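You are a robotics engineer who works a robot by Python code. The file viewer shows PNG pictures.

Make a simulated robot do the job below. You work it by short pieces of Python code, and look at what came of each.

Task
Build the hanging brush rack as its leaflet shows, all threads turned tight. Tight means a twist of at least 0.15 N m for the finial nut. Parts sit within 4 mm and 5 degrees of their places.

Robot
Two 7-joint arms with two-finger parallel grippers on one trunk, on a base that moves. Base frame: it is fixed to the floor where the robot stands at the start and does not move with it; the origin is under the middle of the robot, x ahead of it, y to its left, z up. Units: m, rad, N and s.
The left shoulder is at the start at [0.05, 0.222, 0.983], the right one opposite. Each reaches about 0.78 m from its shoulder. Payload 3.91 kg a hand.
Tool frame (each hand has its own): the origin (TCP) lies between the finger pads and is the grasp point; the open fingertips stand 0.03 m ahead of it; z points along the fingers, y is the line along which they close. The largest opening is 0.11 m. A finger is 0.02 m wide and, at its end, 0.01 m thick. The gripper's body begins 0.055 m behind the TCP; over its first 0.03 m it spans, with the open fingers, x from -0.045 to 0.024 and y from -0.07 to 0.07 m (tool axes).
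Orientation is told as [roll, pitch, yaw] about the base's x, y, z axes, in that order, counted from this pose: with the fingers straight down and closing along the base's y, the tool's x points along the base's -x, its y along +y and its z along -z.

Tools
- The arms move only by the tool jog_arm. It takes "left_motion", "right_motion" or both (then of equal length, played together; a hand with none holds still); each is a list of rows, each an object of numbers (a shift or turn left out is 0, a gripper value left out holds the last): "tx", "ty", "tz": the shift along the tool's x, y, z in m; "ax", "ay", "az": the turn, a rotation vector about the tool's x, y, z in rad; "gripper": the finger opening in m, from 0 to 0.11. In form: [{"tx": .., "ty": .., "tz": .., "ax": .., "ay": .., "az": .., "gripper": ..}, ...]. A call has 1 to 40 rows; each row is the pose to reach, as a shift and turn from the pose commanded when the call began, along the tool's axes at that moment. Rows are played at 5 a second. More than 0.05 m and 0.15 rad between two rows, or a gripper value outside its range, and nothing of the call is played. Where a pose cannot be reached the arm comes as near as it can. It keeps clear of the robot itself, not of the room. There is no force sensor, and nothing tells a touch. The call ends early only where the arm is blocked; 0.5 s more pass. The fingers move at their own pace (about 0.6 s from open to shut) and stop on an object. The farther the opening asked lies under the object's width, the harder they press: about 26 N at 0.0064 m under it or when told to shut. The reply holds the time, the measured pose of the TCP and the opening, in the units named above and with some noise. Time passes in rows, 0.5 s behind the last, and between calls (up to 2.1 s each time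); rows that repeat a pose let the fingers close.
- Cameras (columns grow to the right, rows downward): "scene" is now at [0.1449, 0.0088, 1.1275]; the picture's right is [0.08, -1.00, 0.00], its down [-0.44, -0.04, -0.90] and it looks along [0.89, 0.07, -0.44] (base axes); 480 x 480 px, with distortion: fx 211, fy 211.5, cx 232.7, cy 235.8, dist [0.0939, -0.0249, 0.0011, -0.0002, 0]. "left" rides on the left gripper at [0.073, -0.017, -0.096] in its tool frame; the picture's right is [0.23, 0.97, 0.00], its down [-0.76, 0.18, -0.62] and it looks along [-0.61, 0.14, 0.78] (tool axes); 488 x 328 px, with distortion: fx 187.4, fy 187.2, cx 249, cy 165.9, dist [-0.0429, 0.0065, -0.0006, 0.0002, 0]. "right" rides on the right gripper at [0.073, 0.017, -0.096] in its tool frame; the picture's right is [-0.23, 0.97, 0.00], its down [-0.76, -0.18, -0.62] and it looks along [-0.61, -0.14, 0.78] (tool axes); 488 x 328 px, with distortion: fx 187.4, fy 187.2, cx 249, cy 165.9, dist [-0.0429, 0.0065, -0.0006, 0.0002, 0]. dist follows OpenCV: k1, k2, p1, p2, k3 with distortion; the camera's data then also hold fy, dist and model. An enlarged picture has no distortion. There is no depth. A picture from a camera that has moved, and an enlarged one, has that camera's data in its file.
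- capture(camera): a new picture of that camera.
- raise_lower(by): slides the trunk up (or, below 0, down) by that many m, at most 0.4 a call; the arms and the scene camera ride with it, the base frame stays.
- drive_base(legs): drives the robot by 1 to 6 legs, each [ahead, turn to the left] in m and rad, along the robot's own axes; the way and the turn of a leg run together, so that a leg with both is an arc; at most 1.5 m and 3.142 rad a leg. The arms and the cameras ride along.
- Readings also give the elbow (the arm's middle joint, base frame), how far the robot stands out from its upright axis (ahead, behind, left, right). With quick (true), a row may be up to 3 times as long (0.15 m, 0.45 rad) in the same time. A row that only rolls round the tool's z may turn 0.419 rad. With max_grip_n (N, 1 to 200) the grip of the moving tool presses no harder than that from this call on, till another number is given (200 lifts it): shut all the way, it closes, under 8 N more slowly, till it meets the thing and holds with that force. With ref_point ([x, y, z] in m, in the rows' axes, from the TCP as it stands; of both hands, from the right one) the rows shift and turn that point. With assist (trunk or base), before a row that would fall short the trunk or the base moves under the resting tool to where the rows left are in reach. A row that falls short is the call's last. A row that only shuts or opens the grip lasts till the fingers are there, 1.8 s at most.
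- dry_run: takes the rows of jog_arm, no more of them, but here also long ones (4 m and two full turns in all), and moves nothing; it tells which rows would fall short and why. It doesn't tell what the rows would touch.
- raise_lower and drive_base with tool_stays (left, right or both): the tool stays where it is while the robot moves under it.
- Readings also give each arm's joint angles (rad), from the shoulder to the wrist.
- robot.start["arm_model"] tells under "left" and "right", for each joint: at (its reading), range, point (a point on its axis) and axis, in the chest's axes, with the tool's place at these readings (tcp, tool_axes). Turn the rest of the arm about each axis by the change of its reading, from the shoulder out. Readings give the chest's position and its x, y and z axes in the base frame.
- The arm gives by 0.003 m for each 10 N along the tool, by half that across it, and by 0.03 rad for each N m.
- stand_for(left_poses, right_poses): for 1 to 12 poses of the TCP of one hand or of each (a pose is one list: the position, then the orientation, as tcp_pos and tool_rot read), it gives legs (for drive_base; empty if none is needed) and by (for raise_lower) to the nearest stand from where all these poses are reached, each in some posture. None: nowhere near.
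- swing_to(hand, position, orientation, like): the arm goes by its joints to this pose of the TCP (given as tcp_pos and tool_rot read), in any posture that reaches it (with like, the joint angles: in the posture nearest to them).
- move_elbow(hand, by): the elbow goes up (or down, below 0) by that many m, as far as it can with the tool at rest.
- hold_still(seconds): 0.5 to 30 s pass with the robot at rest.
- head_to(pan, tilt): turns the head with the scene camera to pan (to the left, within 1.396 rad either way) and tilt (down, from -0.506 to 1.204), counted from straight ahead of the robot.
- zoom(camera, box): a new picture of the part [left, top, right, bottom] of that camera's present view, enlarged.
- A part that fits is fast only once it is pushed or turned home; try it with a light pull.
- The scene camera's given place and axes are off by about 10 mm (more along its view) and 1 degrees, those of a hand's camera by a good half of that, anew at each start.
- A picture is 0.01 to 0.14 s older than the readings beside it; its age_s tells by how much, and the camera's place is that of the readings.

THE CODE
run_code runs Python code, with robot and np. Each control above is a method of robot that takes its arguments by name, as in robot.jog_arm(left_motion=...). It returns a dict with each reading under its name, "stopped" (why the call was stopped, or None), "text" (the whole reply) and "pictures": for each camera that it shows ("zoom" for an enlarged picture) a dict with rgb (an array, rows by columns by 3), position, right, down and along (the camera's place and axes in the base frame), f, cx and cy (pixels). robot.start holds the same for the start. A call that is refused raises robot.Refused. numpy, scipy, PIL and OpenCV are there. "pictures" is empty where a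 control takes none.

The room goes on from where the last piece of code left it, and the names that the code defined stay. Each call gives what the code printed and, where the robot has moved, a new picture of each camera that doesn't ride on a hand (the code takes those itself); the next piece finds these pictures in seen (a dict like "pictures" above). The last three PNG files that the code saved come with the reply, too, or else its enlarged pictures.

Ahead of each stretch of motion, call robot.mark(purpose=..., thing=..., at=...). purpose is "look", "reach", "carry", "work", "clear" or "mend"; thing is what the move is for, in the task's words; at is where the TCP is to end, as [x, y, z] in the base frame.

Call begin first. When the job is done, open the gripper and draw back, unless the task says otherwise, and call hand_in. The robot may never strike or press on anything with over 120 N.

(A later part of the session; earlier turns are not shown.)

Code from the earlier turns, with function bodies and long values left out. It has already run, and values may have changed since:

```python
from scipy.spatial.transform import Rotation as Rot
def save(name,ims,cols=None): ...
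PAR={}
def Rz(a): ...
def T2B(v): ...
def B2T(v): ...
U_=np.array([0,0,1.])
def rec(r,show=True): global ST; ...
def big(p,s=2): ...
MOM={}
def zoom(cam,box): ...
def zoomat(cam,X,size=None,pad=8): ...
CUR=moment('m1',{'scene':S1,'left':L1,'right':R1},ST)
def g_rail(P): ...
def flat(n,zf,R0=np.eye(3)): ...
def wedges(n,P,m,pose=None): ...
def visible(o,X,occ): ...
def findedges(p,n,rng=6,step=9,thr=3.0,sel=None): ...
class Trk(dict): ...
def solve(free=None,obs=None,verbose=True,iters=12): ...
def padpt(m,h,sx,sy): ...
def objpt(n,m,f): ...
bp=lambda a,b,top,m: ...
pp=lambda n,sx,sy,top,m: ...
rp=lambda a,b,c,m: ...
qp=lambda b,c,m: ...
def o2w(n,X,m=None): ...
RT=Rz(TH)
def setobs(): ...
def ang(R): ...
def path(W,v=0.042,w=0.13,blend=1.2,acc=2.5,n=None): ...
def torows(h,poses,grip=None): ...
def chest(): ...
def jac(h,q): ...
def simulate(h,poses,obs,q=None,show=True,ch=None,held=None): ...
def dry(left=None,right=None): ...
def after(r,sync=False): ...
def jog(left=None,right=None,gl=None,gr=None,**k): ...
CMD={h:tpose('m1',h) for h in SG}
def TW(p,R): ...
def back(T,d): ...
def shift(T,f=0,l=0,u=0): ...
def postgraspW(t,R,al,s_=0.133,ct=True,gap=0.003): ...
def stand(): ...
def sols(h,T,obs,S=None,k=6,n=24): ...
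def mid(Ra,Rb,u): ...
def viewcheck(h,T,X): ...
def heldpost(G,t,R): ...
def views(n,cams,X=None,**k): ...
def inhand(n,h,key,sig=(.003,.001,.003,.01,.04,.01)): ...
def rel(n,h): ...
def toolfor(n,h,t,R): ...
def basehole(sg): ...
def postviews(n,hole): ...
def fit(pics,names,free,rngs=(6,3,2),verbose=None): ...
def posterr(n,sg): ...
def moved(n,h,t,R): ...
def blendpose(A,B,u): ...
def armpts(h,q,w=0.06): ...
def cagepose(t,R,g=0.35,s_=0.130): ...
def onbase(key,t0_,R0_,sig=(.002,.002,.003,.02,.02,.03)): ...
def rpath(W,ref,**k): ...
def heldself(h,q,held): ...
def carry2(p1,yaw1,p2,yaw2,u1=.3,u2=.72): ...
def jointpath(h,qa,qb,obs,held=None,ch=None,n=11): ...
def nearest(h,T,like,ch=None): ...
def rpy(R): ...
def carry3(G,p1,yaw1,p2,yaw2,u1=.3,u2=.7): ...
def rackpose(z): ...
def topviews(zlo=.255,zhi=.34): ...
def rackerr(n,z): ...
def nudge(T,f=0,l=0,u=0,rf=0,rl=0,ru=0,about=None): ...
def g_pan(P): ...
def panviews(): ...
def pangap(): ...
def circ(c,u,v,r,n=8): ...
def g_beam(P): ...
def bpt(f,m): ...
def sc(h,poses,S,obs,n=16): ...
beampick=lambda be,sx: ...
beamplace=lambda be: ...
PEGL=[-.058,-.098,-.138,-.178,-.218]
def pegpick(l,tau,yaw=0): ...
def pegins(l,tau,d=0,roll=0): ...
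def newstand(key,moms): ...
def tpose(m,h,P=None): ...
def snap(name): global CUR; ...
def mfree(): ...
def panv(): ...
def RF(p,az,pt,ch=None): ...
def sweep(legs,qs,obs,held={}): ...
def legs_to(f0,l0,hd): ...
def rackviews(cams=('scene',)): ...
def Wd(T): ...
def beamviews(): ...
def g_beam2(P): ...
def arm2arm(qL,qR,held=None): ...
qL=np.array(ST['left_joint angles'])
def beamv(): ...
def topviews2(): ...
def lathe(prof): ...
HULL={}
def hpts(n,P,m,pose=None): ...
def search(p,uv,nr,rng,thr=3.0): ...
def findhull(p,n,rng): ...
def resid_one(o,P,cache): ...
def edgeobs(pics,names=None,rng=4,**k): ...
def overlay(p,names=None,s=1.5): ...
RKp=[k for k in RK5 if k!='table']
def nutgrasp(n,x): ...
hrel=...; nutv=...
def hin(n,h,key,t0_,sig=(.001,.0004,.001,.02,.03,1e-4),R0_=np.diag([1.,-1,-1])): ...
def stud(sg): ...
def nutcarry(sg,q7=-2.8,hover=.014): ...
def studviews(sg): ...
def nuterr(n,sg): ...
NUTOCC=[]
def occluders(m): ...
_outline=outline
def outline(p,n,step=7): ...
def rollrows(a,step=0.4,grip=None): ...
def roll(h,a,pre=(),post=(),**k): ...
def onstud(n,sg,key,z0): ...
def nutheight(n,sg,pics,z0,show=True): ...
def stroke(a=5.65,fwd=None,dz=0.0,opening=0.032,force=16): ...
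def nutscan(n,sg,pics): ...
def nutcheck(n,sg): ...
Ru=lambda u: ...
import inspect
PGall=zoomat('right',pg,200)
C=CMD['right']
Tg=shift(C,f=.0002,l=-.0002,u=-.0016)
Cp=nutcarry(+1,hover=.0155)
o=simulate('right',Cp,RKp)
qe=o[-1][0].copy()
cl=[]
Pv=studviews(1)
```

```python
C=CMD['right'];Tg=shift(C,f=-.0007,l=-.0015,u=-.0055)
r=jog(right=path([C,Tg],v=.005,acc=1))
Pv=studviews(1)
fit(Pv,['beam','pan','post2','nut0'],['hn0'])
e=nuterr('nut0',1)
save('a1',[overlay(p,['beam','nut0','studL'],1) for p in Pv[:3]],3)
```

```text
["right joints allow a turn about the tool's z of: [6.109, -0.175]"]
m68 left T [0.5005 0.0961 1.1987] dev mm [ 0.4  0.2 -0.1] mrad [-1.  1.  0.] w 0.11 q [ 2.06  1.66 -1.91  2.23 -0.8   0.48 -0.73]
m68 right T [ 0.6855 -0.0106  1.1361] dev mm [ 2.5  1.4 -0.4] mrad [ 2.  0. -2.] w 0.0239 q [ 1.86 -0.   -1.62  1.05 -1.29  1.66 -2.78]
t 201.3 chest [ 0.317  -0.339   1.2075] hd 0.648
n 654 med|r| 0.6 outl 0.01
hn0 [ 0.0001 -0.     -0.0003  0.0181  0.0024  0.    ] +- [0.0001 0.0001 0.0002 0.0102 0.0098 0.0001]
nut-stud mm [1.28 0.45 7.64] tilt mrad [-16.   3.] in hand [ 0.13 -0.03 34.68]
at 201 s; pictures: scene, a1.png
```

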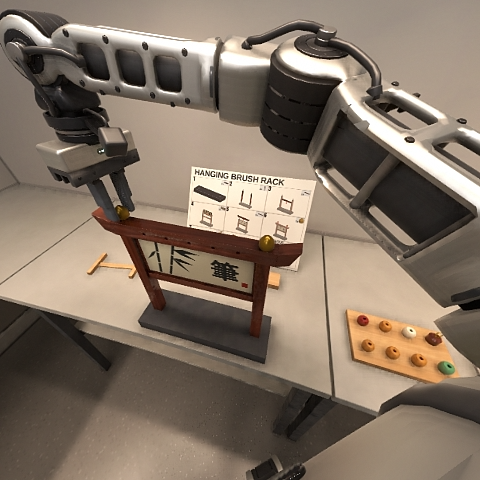

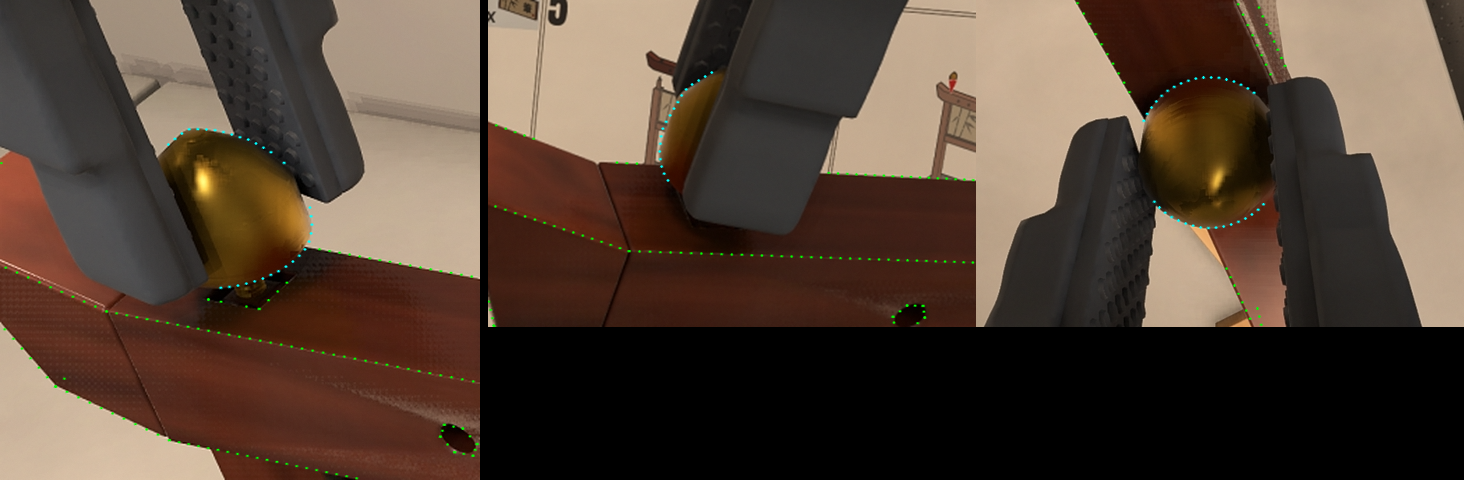

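```python
C=CMD['right'];T1=shift(C,f=-.0011,l=-.0004,u=-.0003);T2=shift(T1,u=-.0017);T3=shift(T1,u=-.0032)
r=jog(right=[T1,T2,T3])
Pv=studviews(1)
fit(Pv,['beam','pan','post2','nut0'],['hn0'])
e=nuterr('nut0',1)
save('a1',[overlay(p,['beam','nut0','studL'],1) for p in Pv[:3]],3)
```

```text
["right joints allow a turn about the tool's z of: [6.109, -0.175]"]
m69 left T [0.5005 0.0961 1.1986] dev mm [ 0.4  0.3 -0.2] mrad [-1.  1.  0.] w 0.11 q [ 2.06  1.66 -1.91  2.23 -0.8   0.48 -0.73]
m69 right T [ 0.6829 -0.0106  1.1336] dev mm [1.  1.7 0.6] mrad [ 1. -0. -1.] w 0.0239 q [ 1.86 -0.   -1.63  1.06 -1.29  1.66 -2.78]
t 202.1 chest [ 0.317  -0.339   1.2075] hd 0.648
n 657 med|r| 0.57 outl 0.01
hn0 [-0.0002  0.      0.0004  0.0062  0.0235 -0.    ] +- [0.0001 0.0001 0.0002 0.0098 0.0083 0.0001]
nut-stud mm [-0.42  0.03  5.23] tilt mrad [-2. 21.] in hand [-0.15  0.01 35.42]
at 202 s; pictures: scene, a1.png
```

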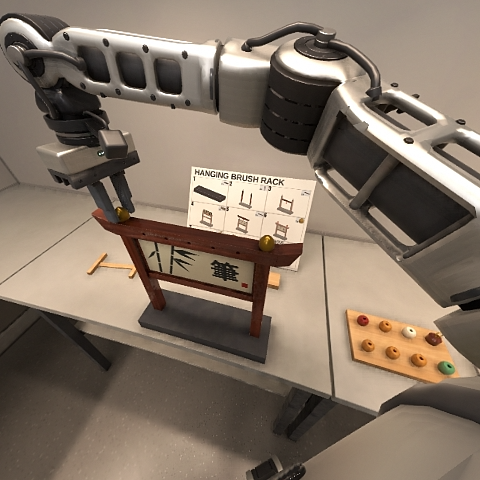

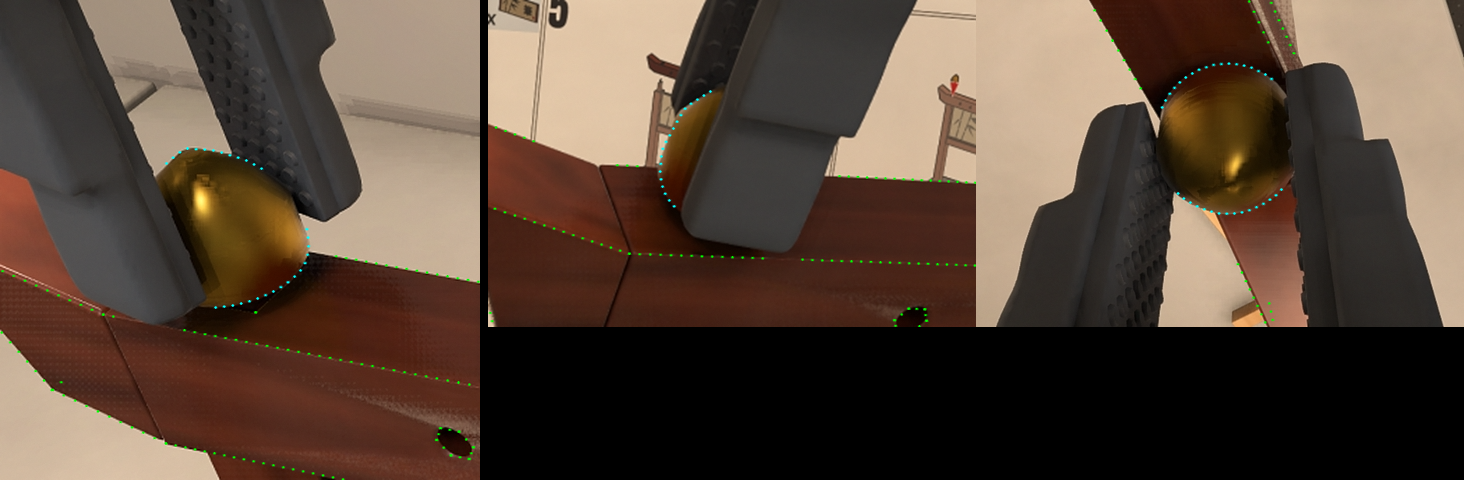

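```python
robot.mark(purpose='work',thing='second finial nut',at=[float(x) for x in shift(CMD['right'],u=-.003)[0]])
rows=[{'tz':.0015},{'tz':.003}]+[dict(x,tz=.003) for x in rollrows(5.65)]
r=robot.jog_arm(right_motion=rows,max_grip_n=16)
CMD['right']=(CMD['right'][0]+CMD['right'][1][:,2]*.003,CMD['right'][1]@Rz(5.65));after(r)
Pv=studviews(1)
fit(Pv,['beam','pan','post2','nut0'],['hn0'])
e=nuterr('nut0',1)
save('a1',[overlay(p,['beam','nut0','studL'],1) for p in Pv[:3]],3)
```

```text
["right joints allow a turn about the tool's z of: [0.524, -5.76]"]
m70 left T [0.4999 0.0957 1.1991] dev mm [-0.2 -0.1  0.4] mrad [-0. -0.  0.] w 0.11 q [ 2.06  1.66 -1.9   2.23 -0.8   0.48 -0.72]
m70 right T [ 0.6826 -0.0112  1.1315] dev mm [0.7 1.2 1.5] mrad [ 1. -3. -4.] w 0.0237 q [ 2.19 -0.13 -2.24  1.06 -0.65  1.36  2.67]
t 206.1 chest [ 0.3155 -0.3399  1.2067] hd 0.648
n 592 med|r| 0.61 outl 0.01
hn0 [-0.0002  0.      0.0002 -0.0054 -0.0003  0.    ] +- [0.0001 0.0001 0.0002 0.0115 0.0086 0.0001]
nut-stud mm [-0.46  0.1   3.36] tilt mrad [ 2. -1.] in hand [-0.19  0.03 35.17]
at 206 s; pictures: scene, a1.png
```

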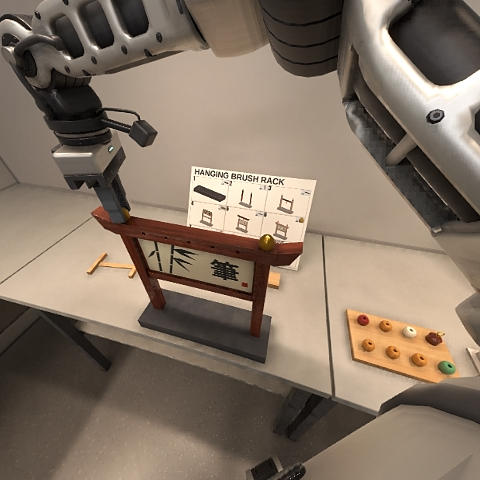

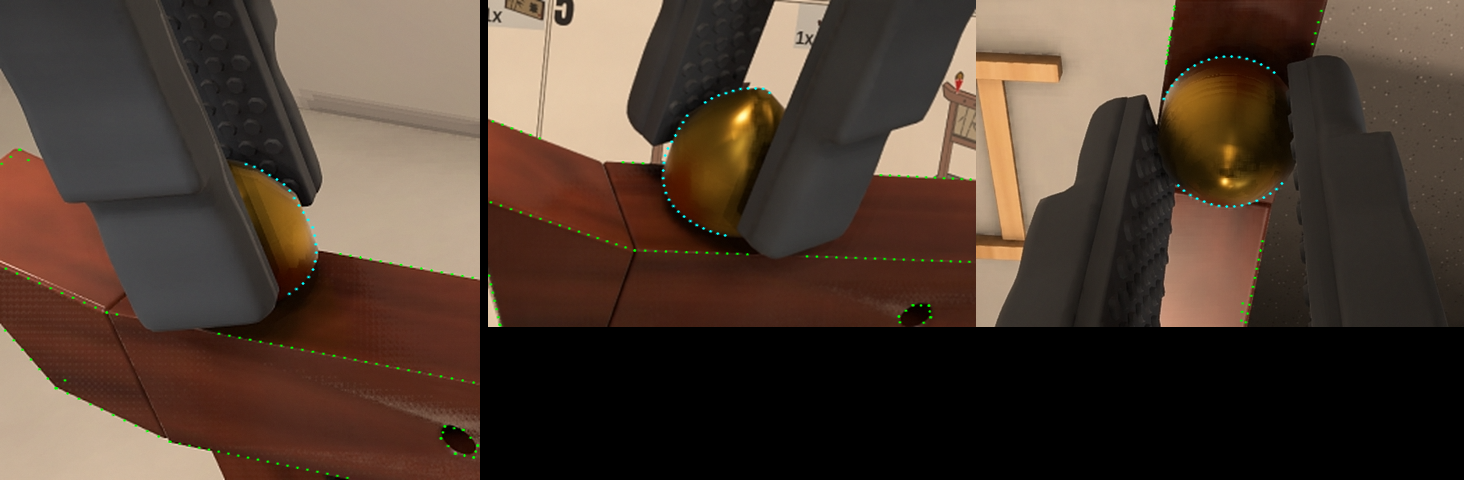

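```python
r=stroke(dz=0.001)
z,Pv=nutcheck('nut0',1)
```

```text
["right joints allow a turn about the tool's z of: [0.524, -5.76]"]
m71 left T [0.5007 0.0959 1.1984] dev mm [ 0.7  0.1 -0.3] mrad [-0.  1. -0.] w 0.11 q [ 2.06  1.66 -1.9   2.23 -0.8   0.48 -0.72]
m71 right T [ 0.6831 -0.0118  1.1284] dev mm [ 1.2  0.6 -0.6] mrad [ 1.  2. -0.] w 0.0236 q [ 2.18 -0.12 -2.22  1.07 -0.67  1.35  2.68]
t 214.4 chest [ 0.3159 -0.3395  1.2068] hd 0.648
m71 nut height mm (scene, left) [1.5, 2.5]
at 214 s; pictures: scene, b1.png
```

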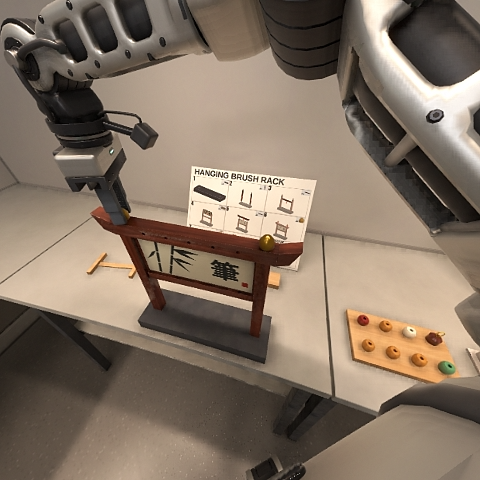

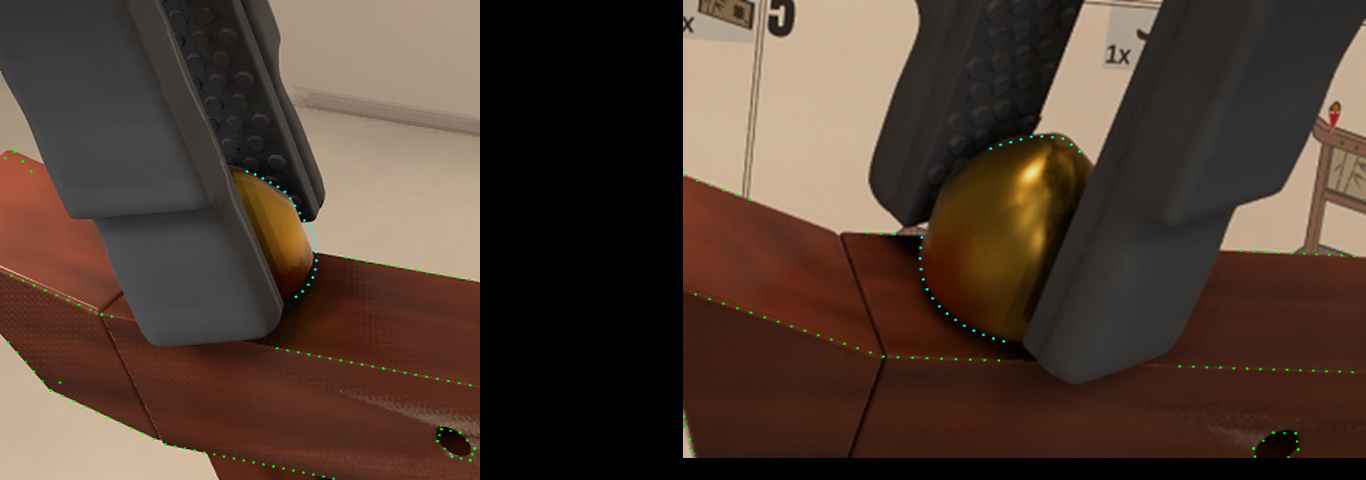

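```python
for k in range(2):
    r=stroke()
    z,Pv=nutcheck('nut0',1)
    if r['stopped']: print(r['stopped']);break
```

```text
["right joints allow a turn about the tool's z of: [0.524, -5.76]"]
m72 left T [0.5005 0.096  1.1984] dev mm [ 0.4  0.2 -0.4] mrad [-0.  1. -0.] w 0.11 q [ 2.06  1.66 -1.9   2.23 -0.8   0.48 -0.72]
m72 right T [ 0.6823 -0.0111  1.1288] dev mm [ 0.4  1.2 -0.2] mrad [ 4.  1. -3.] w 0.0235 q [ 2.17 -0.11 -2.2   1.07 -0.7   1.36  2.69]
t 222.7 chest [ 0.3154 -0.338   1.2061] hd 0.648
m72 nut height mm (scene, left) [0.7, 1.9]
["right joints allow a turn about the tool's z of: [0.524, -5.76]"]
m73 left T [0.5007 0.0958 1.1985] dev mm [ 0.6 -0.  -0.2] mrad [-0.  1. -1.] w 0.11 q [ 2.06  1.66 -1.9   2.23 -0.8   0.48 -0.71]
m73 right T [ 0.6826 -0.0116  1.1284] dev mm [ 0.7  0.8 -0.6] mrad [ 2. -2. -1.] w 0.0237 q [ 2.17 -0.11 -2.21  1.08 -0.69  1.36  2.69]
t 231.3 chest [ 0.3157 -0.3392  1.206 ] hd 0.648
m73 nut height mm (scene, left) [-0.2, 1.1]
at 231 s; pictures: scene, b1.png
```

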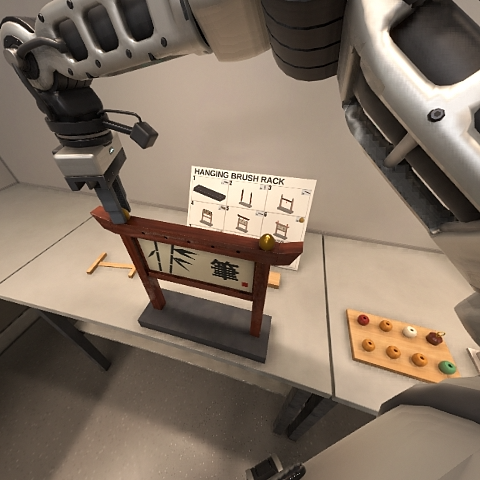

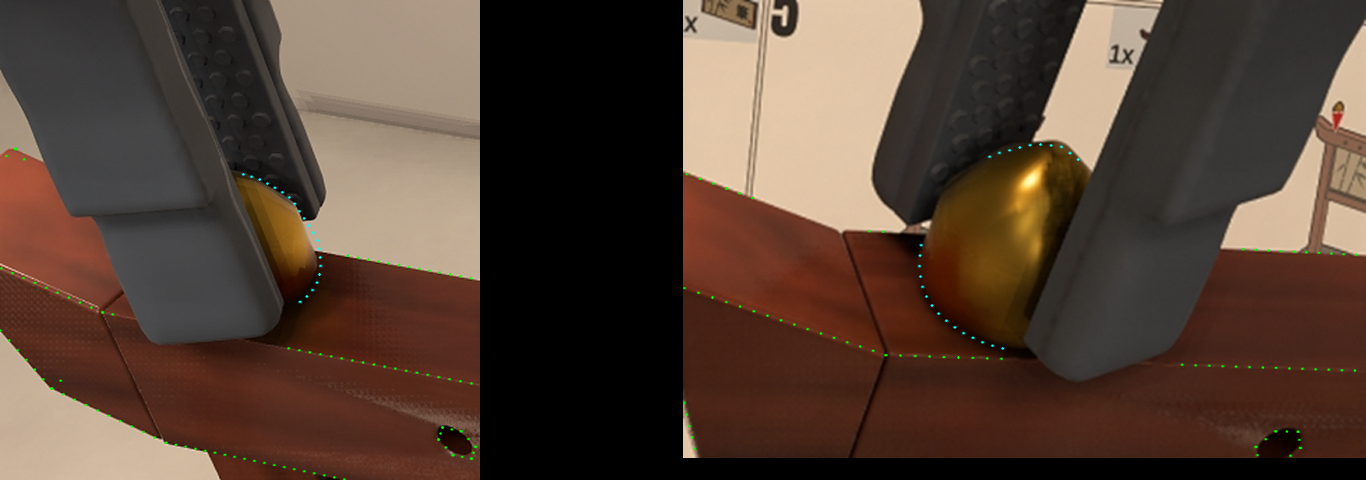

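```python
r=stroke(force=18,dz=0.0003)
z,Pv=nutcheck('nut0',1)
```

```text
["right joints allow a turn about the tool's z of: [0.524, -5.76]"]
m74 left T [0.5003 0.0958 1.1985] dev mm [ 0.2 -0.  -0.3] mrad [0. 1. 1.] w 0.11 q [ 2.06  1.66 -1.9   2.23 -0.8   0.48 -0.72]
m74 right T [ 0.6817 -0.012   1.1301] dev mm [-0.1  0.3  1.4] mrad [ 4. -2. -2.] w 0.0246 q [ 2.17 -0.1  -2.18  1.08 -0.72  1.37  2.7 ]
t 240.5 chest [ 0.3155 -0.3394  1.2065] hd 0.648
m74 nut height mm (scene, left) [-0.3, 0.8]
at 241 s; pictures: scene, b1.png
```

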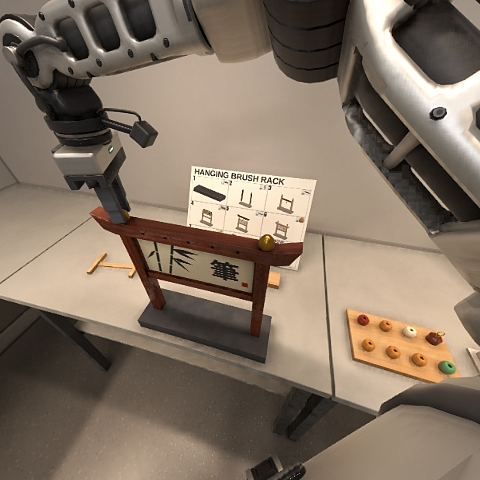

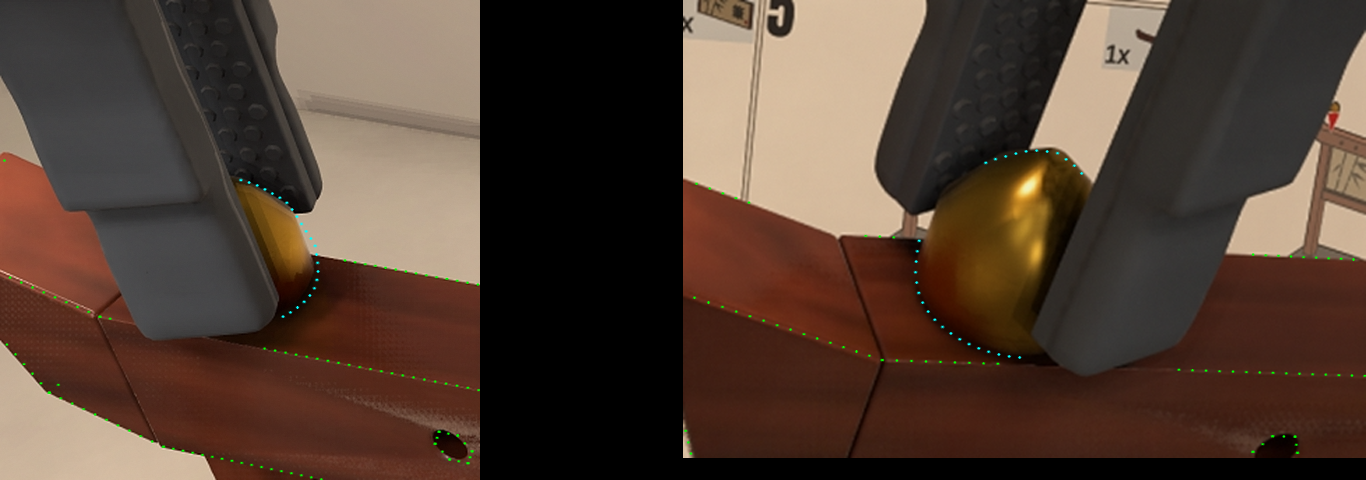

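```python
r=stroke(a=2.0,force=20,dz=0.0006)
z,Pv=nutcheck('nut0',1)
print(r['text'][:600])
```

```text
["right joints allow a turn about the tool's z of: [0.524, -5.76]"]
m75 left T [0.5008 0.0961 1.1985] dev mm [ 0.8  0.3 -0.2] mrad [-0.  1.  0.] w 0.11 q [ 2.06  1.66 -1.9   2.23 -0.8   0.48 -0.72]
m75 right T [ 0.6829 -0.0123  1.1286] dev mm [1.  0.  0.5] mrad [ 4. -1.  2.] w 0.0246 q [ 2.16 -0.1  -2.17  1.08 -0.74  1.37  2.7 ]
t 244.9 chest [ 0.317  -0.3385  1.2075] hd 0.648
m75 nut height mm (scene, left) [-0.1, 1.0]
clock: 244.9
left_tcp_pos: [0.4897, 0.1416, 1.1981]
left_tool_rot: [0.018, 1.348, 3.002]
left_width: 0.11
left_joint angles: [2.058, 1.662, -1.904, 2.234, -0.798, 0.482, -0.721]
left_elbow: [0.0268, 0.1068, 1.1981]
right_tcp_pos: [0.6811, 0.0508, 1.1283]
right_tool_rot: [-0.003, -0.003, 2.084]
right_width: 0.0246
right_joint angles: [2.157, -0.096, -2.173, 1.082, -0.735, 1.37, 2.705]
right_elbow: [0.689, -0.2327, 1.3618]
right joints allow a turn about the tool's z of: [0.524, -5.76]
trunk travel left (down, up): [-0.449, 0.034]
robot x, y, heading: [0.347, -0.3079, 0.74]
stands out: [0.55, 0.
at 245 s; pictures: scene, b1.png
```

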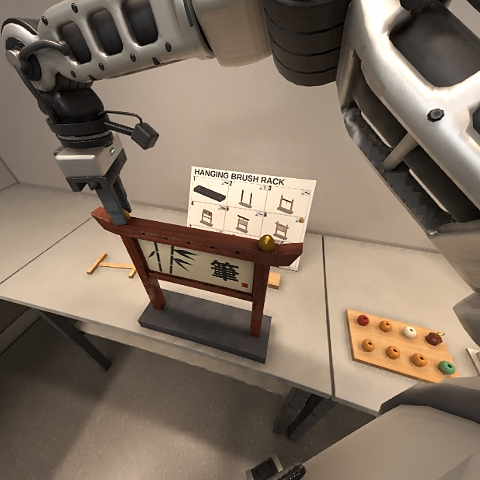

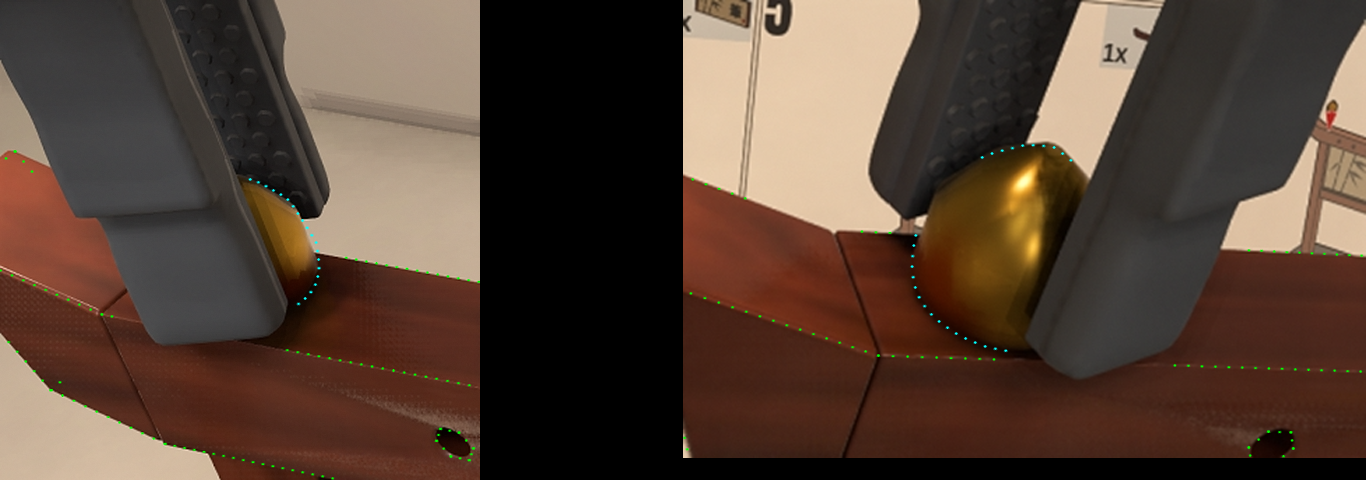

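```python
for i in list(range(55,64))+list(range(69,76)):
    m='m%d'%i;t,R=MOM[m]['right'];Rt=RT.T@R
    print(m,B2T(t).round(4),round(np.arctan2(Rt[1,0],Rt[0,0]),4),{k:v for k,v in MOM[m].items() if k not in('left','right','scene') and np.size(v)<3})
A=[zoomat('left',[stud(1)+U_*.012],32),zoomat('left',[stud(-1)+U_*.012],24),zoomat('scene',[stud(1)+U_*.012],36),zoomat('scene',[stud(-1)+U_*.012],36)]
save('a1',[big(p,1) for p in A],2)
```

```text
...,
        [124, 109,  92],
        [124, 109,  92],
        [124, 108,  91]],

       [[182, 163, 144],
        [181, 162, 144],
        [181, 162, 144],
        ...,
        [124, 109,  92],
        [125, 110,  93],
        [124, 109,  92]],

       [[182, 163, 144],
        [183, 163, 145],
        [182, 163, 144],
        ...,
        [124, 109,  92],
        [125, 110,  93],
        [124, 109,  91]]], shape=(328, 488, 3), dtype=uint8), 'cam': 'right', 'm': 'm75'}}, 'st': {'stopped': None, 'text': "clock: 244.9\nleft_tcp_pos: [0.4897, 0.1416, 1.1981]\nleft_tool_rot: [0.018, 1.348, 3.002]\nleft_width: 0.11\nleft_joint angles: [2.058, 1.662, -1.904, 2.234, -0.798, 0.482, -0.721]\nleft_elbow: [0.0268, 0.1068, 1.1981]\nright_tcp_pos: [0.6811, 0.0508, 1.1283]\nright_tool_rot: [-0.003, -0.003, 2.084]\nright_width: 0.0246\nright_joint angles: [2.157, -0.096, -2.173, 1.082, -0.735, 1.37, 2.705]\nright_elbow: [0.689, -0.2327, 1.3618]\nright joints allow a turn about the tool's z of: [0.524, -5.76]\ntrunk travel left (down, up): [-0.449, 0.034]\nrobot x, y, heading: [0.347, -0.3079, 0.74]\nstands out: [0.55, 0.293, 0.583, 0.293]\nchest position: [0.3467, -0.308, 1.2075]\nchest axes: [[0.7369, 0.676, -0.0001], [-0.676, 0.7369, -0.0001], [0.0, 0.0001, 1.0]]\nhead pan, tilt: [-0.358, 0.719]", 'clock': 244.9, 'left_tcp_pos': [0.4897,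 0.1416, 1.1981], 'left_tool_rot': [0.018, 1.348, 3.002], 'left_width': 0.11, 'left_joint angles': [2.058, 1.662, -1.904, 2.234, -0.798, 0.482, -0.721], 'left_elbow': [0.0268, 0.1068, 1.1981], 'right_tcp_pos': [0.6811, 0.0508, 1.1283], 'right_tool_rot': [-0.003, -0.003, 2.084], 'right_width': 0.0246, 'right_joint angles': [2.157, -0.096, -2.173, 1.082, -0.735, 1.37, 2.705], 'right_elbow': [0.689, -0.2327, 1.3618], 'trunk travel left (down, up)': [-0.449, 0.034], 'robot x, y, heading': [0.347, -0.3079, 0.74], 'stands out': [0.55, 0.293, 0.583, 0.293], 'chest position': [0.3467, -0.308, 1.2075], 'chest axes': [[0.7369, 0.676, -0.0001], [-0.676, 0.7369, -0.0001], [0.0, 0.0001, 1.0]], 'head pan, tilt': [-0.358, 0.719], 'pictures': {'scene': {'position': array([0.1449, 0.0088, 1.1275]), 'right': array([ 0.0836, -0.9965,  0.    ]), 'down': array([-0.4401, -0.0369, -0.8972]), 'along': array([ 0.894 ,  0.075 , -0.4417]), 'f': 211.0, 'cx': 232.7, 'cy': 235.8, 'fy': 211.5, 'dist': array([ 0.0939, -0.0249,  0.0011, -0.0002,  0.    ]), 'model': 'radial', 'age_s': 0.034, 'rgb': array([[[125, 114, 103],
        [123, 114, 103],
        [125, 115, 105],
        ...,
        [ 69,  63,  58],
        [ 65,  57,  52],
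        [ 68,  60,  54]],

       [[125, 116, 105],
        [124, 115, 104],
        [124, 115, 104],
        ...,
        [ 71,  64,  60],
        [ 67,  60,  55],
        [ 68,  60,  55]],

       [[125, 115, 106],
        [125, 115, 106],
        [124, 115, 104],
        ...,
        [ 73,  66,  61],
        [ 70,  62,  56],
        [ 67,  59,  53]],

       ...,

       [[ 61,  52,  44],
        [ 60,  51,  43],
        [ 63,  54,  46],
        ...,
        [118, 101,  87],
        [116, 100,  86],
        [116, 100,  86]],

       [[ 63,  55,  45],
        [ 65,  56,  46],
        [ 64,  55,  47],
        ...,
        [116, 100,  85],
        [117, 101,  86],
        [116, 100,  86]],

       [[ 70,  61,  50],
        [ 67,  58,  48],
        [ 66,  57,  48],
        ...,
        [116, 100,  85],
        [117, 102,  87],
        [115, 100,  86]]], shape=(480, 480, 3), dtype=uint8)}, 'right': {'position': array([ 0.2855, -0.1717,  1.1324]), 'right': array([ 0.2263,  0.974 , -0.0004]), 'down': array([ 0.7618, -0.1767,  0.6233]), 'along': array([ 0.6071, -0.1414, -0.782 ]), 'f': 187.4, 'cx': 249.0, 'cy': 165.9, 'fy': 187.2, 'dist': array([-0.0429,  0.0065, -0.0006,  0.0002,  0.    ]), 'model': 'radial', 'age_s': 0.025, 'rgb': array([[[112,  95,  84],
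        [111,  96,  83],
        [111,  97,  83],
        ...,
        [ 60,  50,  41],
        [ 61,  50,  40],
        [ 59,  48,  38]],

       [[111,  95,  83],
        [112,  97,  84],
        [111,  97,  83],
        ...,
        [ 57,  46,  37],
        [ 56,  46,  37],
        [ 57,  47,  37]],

       [[111,  95,  83],
        [112,  97,  84],
        [112,  98,  84],
        ...,
        [ 56,  46,  37],
        [ 56,  46,  37],
        [ 56,  46,  38]],

       ...,

       [[112, 102,  90],
        [112, 101,  90],
        [113, 102,  90],
        ...,
        [142, 129, 114],
        [141, 128, 113],
        [140, 127, 112]],

       [[112, 102,  90],
        [112, 102,  90],
        [112, 102,  90],
        ...,
        [140, 127, 112],
        [141, 128, 114],
        [142, 128, 115]],

       [[111, 100,  89],
        [111, 100,  88],
        [112, 101,  89],
        ...,
        [142, 128, 113],
        [140, 127, 113],
        [140, 127, 114]]], shape=(328, 488, 3), dtype=uint8)}, 'left': {'position': array([0.4026, 0.1306, 1.1564]), 'right': array([-0.2275,  0.9738, -0.0009]), 'down': array([0.7611, 0.1784, 0.6237]), 'along': array([ 0.6074,  0.1412, -0.7817]), 'f': 187.4, 'cx': 249.0, 'cy': 165.9, 'fy': 187.2, 'dist': array([-0.0429,  0.0065, -0.0006,  0.0002,  0.    ]), 'model': 'radial', 'age_s': 0.045, 'rgb': array([[[118,  98,  82],
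        [117,  98,  81],
        [116,  98,  81],
        ...,
        [ 37,  31,  23],
        [ 43,  36,  28],
        [ 45,  36,  28]],

       [[116,  98,  81],
        [117,  99,  82],
        [116,  98,  82],
        ...,
        [ 43,  36,  28],
        [ 44,  37,  29],
        [ 44,  36,  28]],

       [[117,  98,  82],
        [117,  99,  82],
        [117,  99,  82],
        ...,
        [ 46,  38,  30],
        [ 45,  38,  30],
        [ 45,  38,  29]],

       ...,

       [[187, 164, 140],
        [186, 163, 140],
        [186, 163, 141],
        ...,
        [115, 103,  91],
        [115, 103,  91],
        [116, 102,  91]],

       [[186, 163, 140],
        [186, 164, 141],
        [186, 163, 141],
        ...,
        [114, 101,  89],
        [115, 102,  91],
        [116, 102,  91]],

       [[186, 164, 141],
        [185, 163, 139],
        [186, 164, 141],
        ...,
        [117, 104,  92],
        [114, 102,  90],
        [114, 101,  89]]], shape=(328, 488, 3), dtype=uint8)}}, 'arm_model': {'left': {'at': [2.07851, 0.43371, -1.47864, 1.19607, -1.22574, 2.00992, -2.27923], 'range': [[-1.15192, 2.96706], [-0.40143, 2.56563], [-2.56563, 2.56563], [0.03491, 2.51327], [-2.86234, 2.86234], [-2.00713, 2.00713], [-3.00197, 3.00197]], 'point': [[0.05, 0.1578, 0.0], [0.05, 0.2222, 0.0], [0.1208, 0.2598, 0.0394], [0.2924, 0.3292, 0.137], [0.3591, 0.2803, 0.1823], [0.4744, 0.1458, 0.2657], [0.4745, 0.1458, 0.2107]], 'axis': [[0.0, -1.0, 0.0], [-0.4862, 0.0, 0.8739], [-0.793, -0.4202, -0.4412], [0.5179, -0.0836, -0.8513], [-0.5889, 0.687, -0.4257], [0.7591, 0.651, 0.0007], [-0.0009, 0.0, 1.0]], 'slides': [False, False, False, False, False, False, False], 'tcp': [0.4746, 0.1458, 0.0757], 'tool_axes': [[-1.0, -0.0004, -0.0009], [-0.0004, 1.0, 0.0], [0.0009, 0.0,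 -1.0]]}, 'right': {'at': [2.07171, 0.78383, -1.35333, 1.80921, -1.04615, 2.00992, -1.95599], 'range': [[-1.15192, 2.96706], [-0.40143, 2.56563], [-2.56563, 2.56563], [0.03491, 2.51327], [-2.86234, 2.86234], [-2.00713, 2.00713], [-3.00197, 3.00197]], 'point': [[0.05, -0.1578, 0.0], [0.05, -0.2222, 0.0], [0.1055, -0.2853, 0.0304], [0.2449, -0.4185, 0.1116], [0.2907, -0.3517, 0.1599], [0.3573, -0.1874, 0.2432], [0.3573, -0.1874, 0.1882]], 'axis': [[0.0, -1.0, 0.0], [0.4802, 0.0, -0.8772], [0.6212, -0.706, 0.3401], [-0.6025, -0.1528, 0.7833], [0.3402, 0.8387, 0.4253], [-0.9267, 0.3759, 0.0], [0.0, 0.0001, -1.0]], 'slides': [False, False, False, False, False, False, False], 'tcp': [0.3573, -0.1874, 0.0532], 'tool_axes': [[-1.0, 0.0001, 0.0], [0.0001, 1.0, 0.0001], [0.0, 0.0001, -1.0]]}}, "left joints allow a turn about the tool's z of": [2.269, -3.665], "right joints allow a turn about the tool's z of": [0.524, -5.76]}, 'wleft': 0.11, 'wright': 0.0246, 'stand': 'mSB3'}
at 245 s; pictures: a1.png
```

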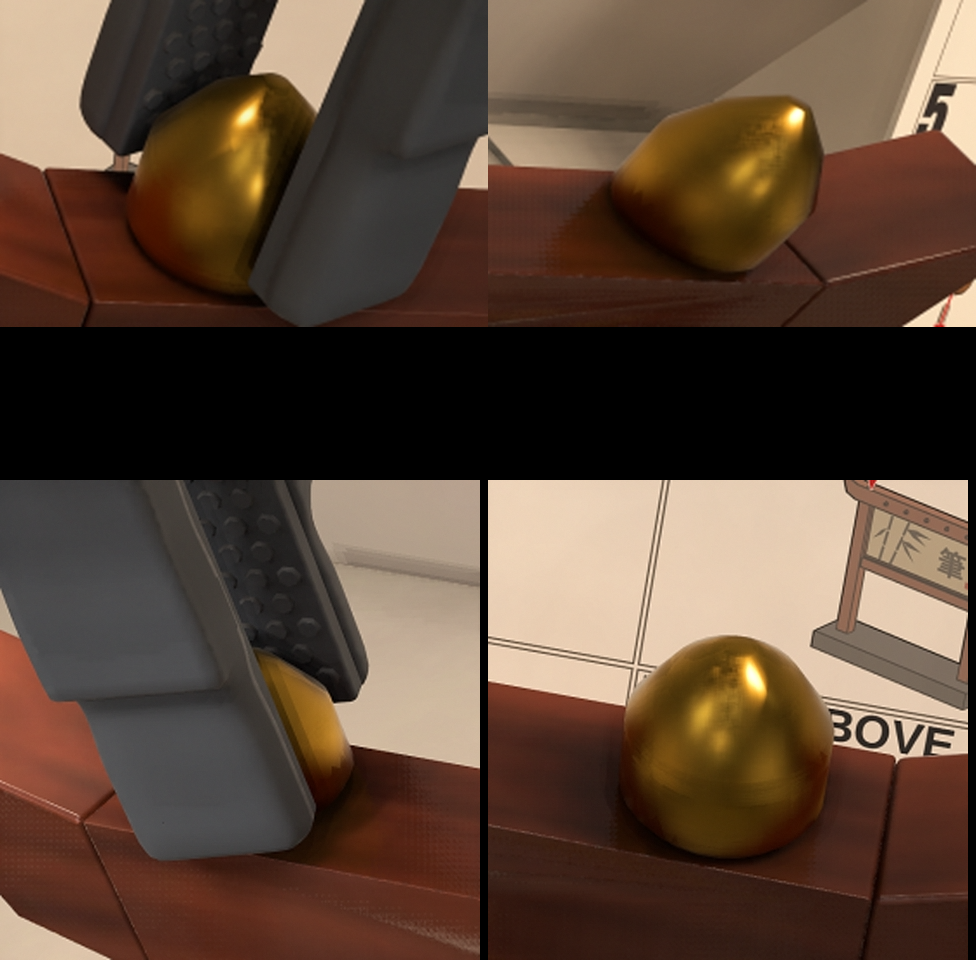

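```python
for i in list(range(55,64))+list(range(69,76)):
    m='m%d'%i;t,R=MOM[m]['right'];Rt=RT.T@R
    print(m,B2T(t).round(4),round(float(np.arctan2(Rt[1,0],Rt[0,0])),4),MOM[m]['wright'])
Rt=RT.T@CMD['right'][1];print('cmd',round(float(np.arctan2(Rt[1,0],Rt[0,0])),4))
```

```text
m55 [ 0.6842 -0.2802  1.1313] -1.5173 0.0244
m56 [ 0.6845 -0.28    1.1318] -1.5167 0.0242
m57 [ 0.6826 -0.2808  1.1298] -0.879 0.0245
m58 [ 0.6841 -0.2811  1.1283] -0.8829 0.0245
m59 [ 0.6844 -0.2812  1.1286] -0.8868 0.0245
m60 [ 0.6838 -0.281   1.1278] -0.8848 0.0243
m61 [ 0.684  -0.2816  1.1294] -0.8806 0.024
m62 [ 0.6835 -0.2801  1.1278] -0.8759 0.0241
m63 [ 0.6836 -0.2804  1.1279] -0.8859 0.0338
m69 [ 0.6829 -0.0106  1.1336] -1.7876 0.0239
m70 [ 0.6826 -0.0112  1.1315] -1.1571 0.0237
m71 [ 0.6831 -0.0118  1.1284] -1.1533 0.0236
m72 [ 0.6823 -0.0111  1.1288] -1.1565 0.0235
m73 [ 0.6826 -0.0116  1.1284] -1.1543 0.0237
m74 [ 0.6817 -0.012   1.1301] -1.1552 0.0246
m75 [ 0.6829 -0.0123  1.1286] -1.1509 0.0246
cmd -1.1531
at 245 s; pictures: none, as the robot has not moved
```

```python
r=roll('right',0.2)
def yawdev():
    return round(float(B2T(Rot.from_matrix(MOM[CUR]['right'][1]@CMD['right'][1].T).as_rotvec())[2]*1e3),1)
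print(yawdev())
ys=[]
for k in range(6):
    c=robot.capture(camera='right');ys.append((c.get('right_tool_rot'),c.get('right_joint angles',[0]*7)[6]))
print(ys)
```

```text
["right joints allow a turn about the tool's z of: [0.349, -6.109]"]
m76 left T [0.5009 0.0961 1.1985] dev mm [ 0.8  0.3 -0.2] mrad [-0.  1.  1.] w 0.11 q [ 2.06  1.66 -1.9   2.23 -0.8   0.48 -0.72]
m76 right T [ 0.6833 -0.0121  1.129 ] dev mm [1.4 0.2 0.9] mrad [ 1. -2.  2.] w 0.0233 q [ 2.17 -0.11 -2.2   1.08 -0.7   1.36  2.89]
t 246.1 chest [ 0.3171 -0.3385  1.2075] hd 0.648
2.1
[(None, 0), (None, 0), (None, 0), (None, 0), (None, 0), (None, 0)]
at 246 s; pictures: scene
```

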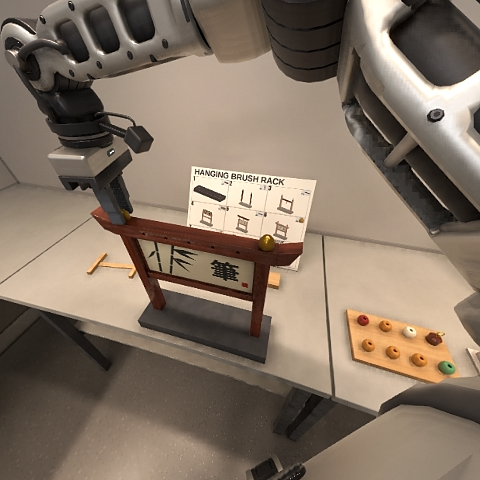

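```python
r=robot.jog_arm(right_motion=[{'az':0.09}])
CMD['right']=(CMD['right'][0],CMD['right'][1]@Rz(0.09));after(r)
print(yawdev(),ST['right_joint angles'])
```

```text
["right joints allow a turn about the tool's z of: [0.175, -6.109]"]
m77 left T [0.5009 0.096  1.1988] dev mm [0.8 0.2 0. ] mrad [-0. -0.  0.] w 0.11 q [ 2.06  1.66 -1.91  2.23 -0.8   0.48 -0.73]
m77 right T [ 0.6826 -0.0114  1.129 ] dev mm [0.7 0.9 0.9] mrad [-1.  1.  5.] w 0.0236 q [ 2.18 -0.12 -2.24  1.07 -0.66  1.35  2.96]
t 246.7 chest [ 0.3168 -0.3388  1.2091] hd 0.648
5.5 [2.183, -0.124, -2.238, 1.073, -0.66, 1.349, 2.957]
at 247 s; pictures: scene
```

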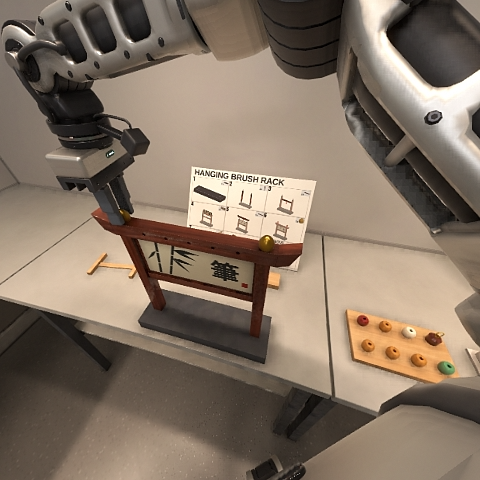

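```python
robot.mark(purpose='clear',thing='second finial nut',at=[float(x) for x in CMD['right'][0]])
r=robot.jog_arm(right_motion=[{'gripper':0.034}],max_grip_n=200);after(r)
print(yawdev())
z,Pv=nutcheck('nut0',1)
```

```text
["right joints allow a turn about the tool's z of: [0.175, -6.109]"]
m78 left T [0.5008 0.0961 1.1984] dev mm [ 0.7  0.3 -0.3] mrad [-0.  1. -0.] w 0.11 q [ 2.06  1.66 -1.91  2.23 -0.8   0.48 -0.73]
m78 right T [ 0.6819 -0.0119  1.1291] dev mm [0.  0.4 1. ] mrad [-1. -1.  3.] w 0.0336 q [ 2.18 -0.12 -2.24  1.08 -0.66  1.35  2.96]
t 247.9 chest [ 0.3168 -0.3387  1.2089] hd 0.648
3.3
m78 nut height mm (scene, left) [0.9, 1.0]
at 248 s; pictures: scene, b1.png
```

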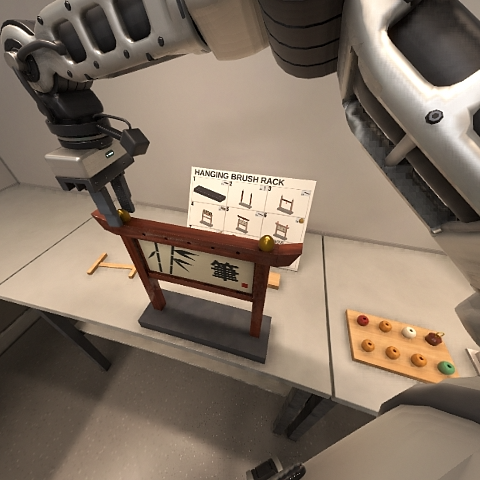

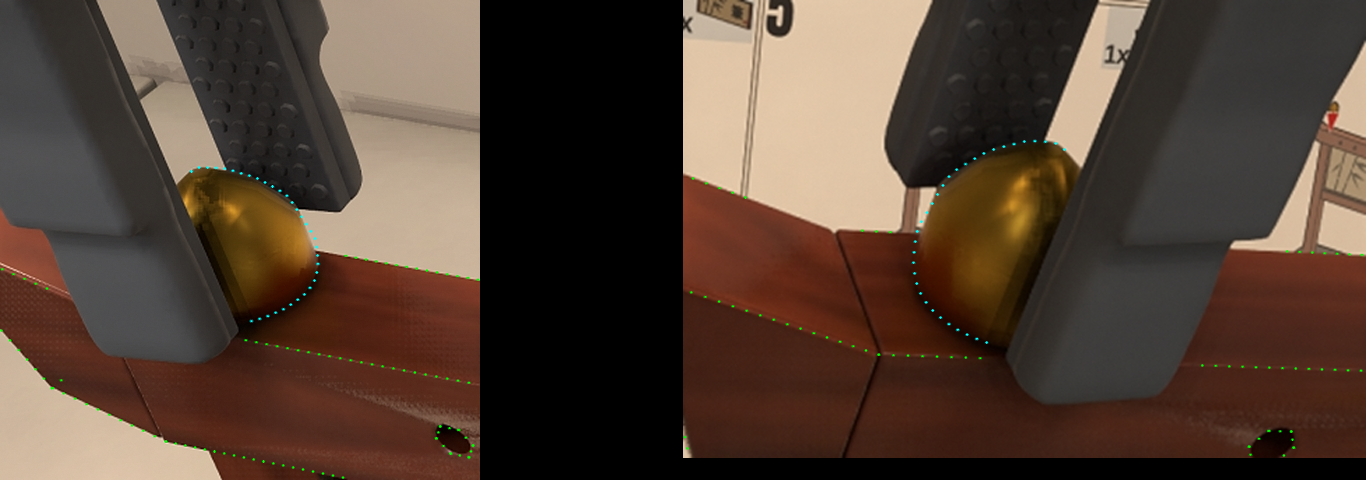

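```python
ims=[]
for c in('left','right','scene'):
    p=robot.capture(camera=c)['pictures'][c];ims.append(p['rgb'])
save('a1',ims,3)
```

```text
at 248 s; pictures: a1.png
```

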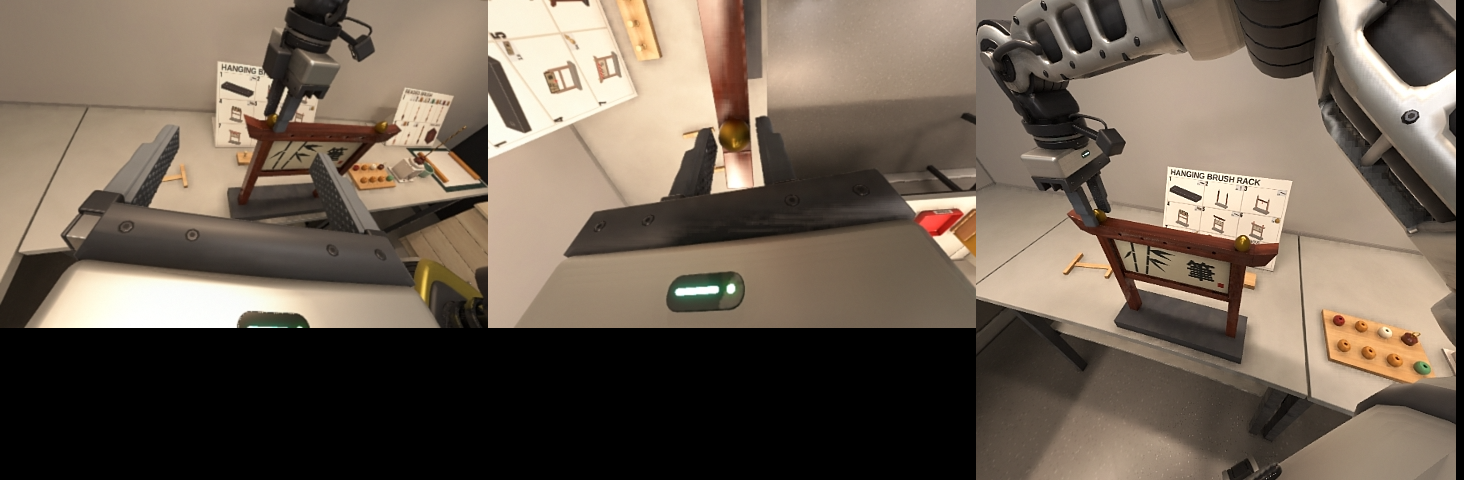

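```python
Z1=zoom('right',[90,40,160,87]);Z2=zoom('right',[70,0,150,54])
pgs=[T2B([.871,l,.797]) for l in PEGL]
Z3=zoomat('right',pgs[:2],70)
save('a1',[big(Z1,1.5),big(Z2,1.5),big(Z3,1.5),big(PGall,1.5)],2)
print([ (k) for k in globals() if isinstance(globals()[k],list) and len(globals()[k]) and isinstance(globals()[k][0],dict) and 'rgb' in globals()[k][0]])
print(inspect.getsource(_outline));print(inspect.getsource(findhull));print(list(HULL))
```

```text
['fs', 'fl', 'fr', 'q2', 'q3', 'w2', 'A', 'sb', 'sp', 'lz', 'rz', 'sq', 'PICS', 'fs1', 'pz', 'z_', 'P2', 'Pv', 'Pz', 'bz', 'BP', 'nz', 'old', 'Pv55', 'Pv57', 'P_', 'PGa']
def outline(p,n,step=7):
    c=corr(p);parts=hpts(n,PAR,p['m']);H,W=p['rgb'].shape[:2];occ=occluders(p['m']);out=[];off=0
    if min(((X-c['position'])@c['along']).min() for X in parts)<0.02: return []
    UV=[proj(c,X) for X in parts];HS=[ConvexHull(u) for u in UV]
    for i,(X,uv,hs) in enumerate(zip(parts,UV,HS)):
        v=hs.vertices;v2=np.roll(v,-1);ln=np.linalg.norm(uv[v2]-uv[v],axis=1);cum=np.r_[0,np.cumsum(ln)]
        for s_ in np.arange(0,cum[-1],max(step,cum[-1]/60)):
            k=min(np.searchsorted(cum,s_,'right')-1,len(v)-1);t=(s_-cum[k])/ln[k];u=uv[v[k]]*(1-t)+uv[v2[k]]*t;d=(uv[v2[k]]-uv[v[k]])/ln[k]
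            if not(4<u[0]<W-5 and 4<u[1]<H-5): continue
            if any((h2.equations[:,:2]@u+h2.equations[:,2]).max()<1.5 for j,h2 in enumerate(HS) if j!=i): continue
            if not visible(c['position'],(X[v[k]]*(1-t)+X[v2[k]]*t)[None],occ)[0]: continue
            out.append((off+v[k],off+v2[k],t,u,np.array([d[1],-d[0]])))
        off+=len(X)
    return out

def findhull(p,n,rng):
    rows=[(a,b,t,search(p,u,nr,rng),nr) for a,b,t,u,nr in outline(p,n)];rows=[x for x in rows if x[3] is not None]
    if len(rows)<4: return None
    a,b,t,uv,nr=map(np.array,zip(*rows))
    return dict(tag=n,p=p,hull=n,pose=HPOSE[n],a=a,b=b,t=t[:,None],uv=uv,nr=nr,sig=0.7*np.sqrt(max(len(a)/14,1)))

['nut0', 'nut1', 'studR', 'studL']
at 248 s; pictures: a1.png
```

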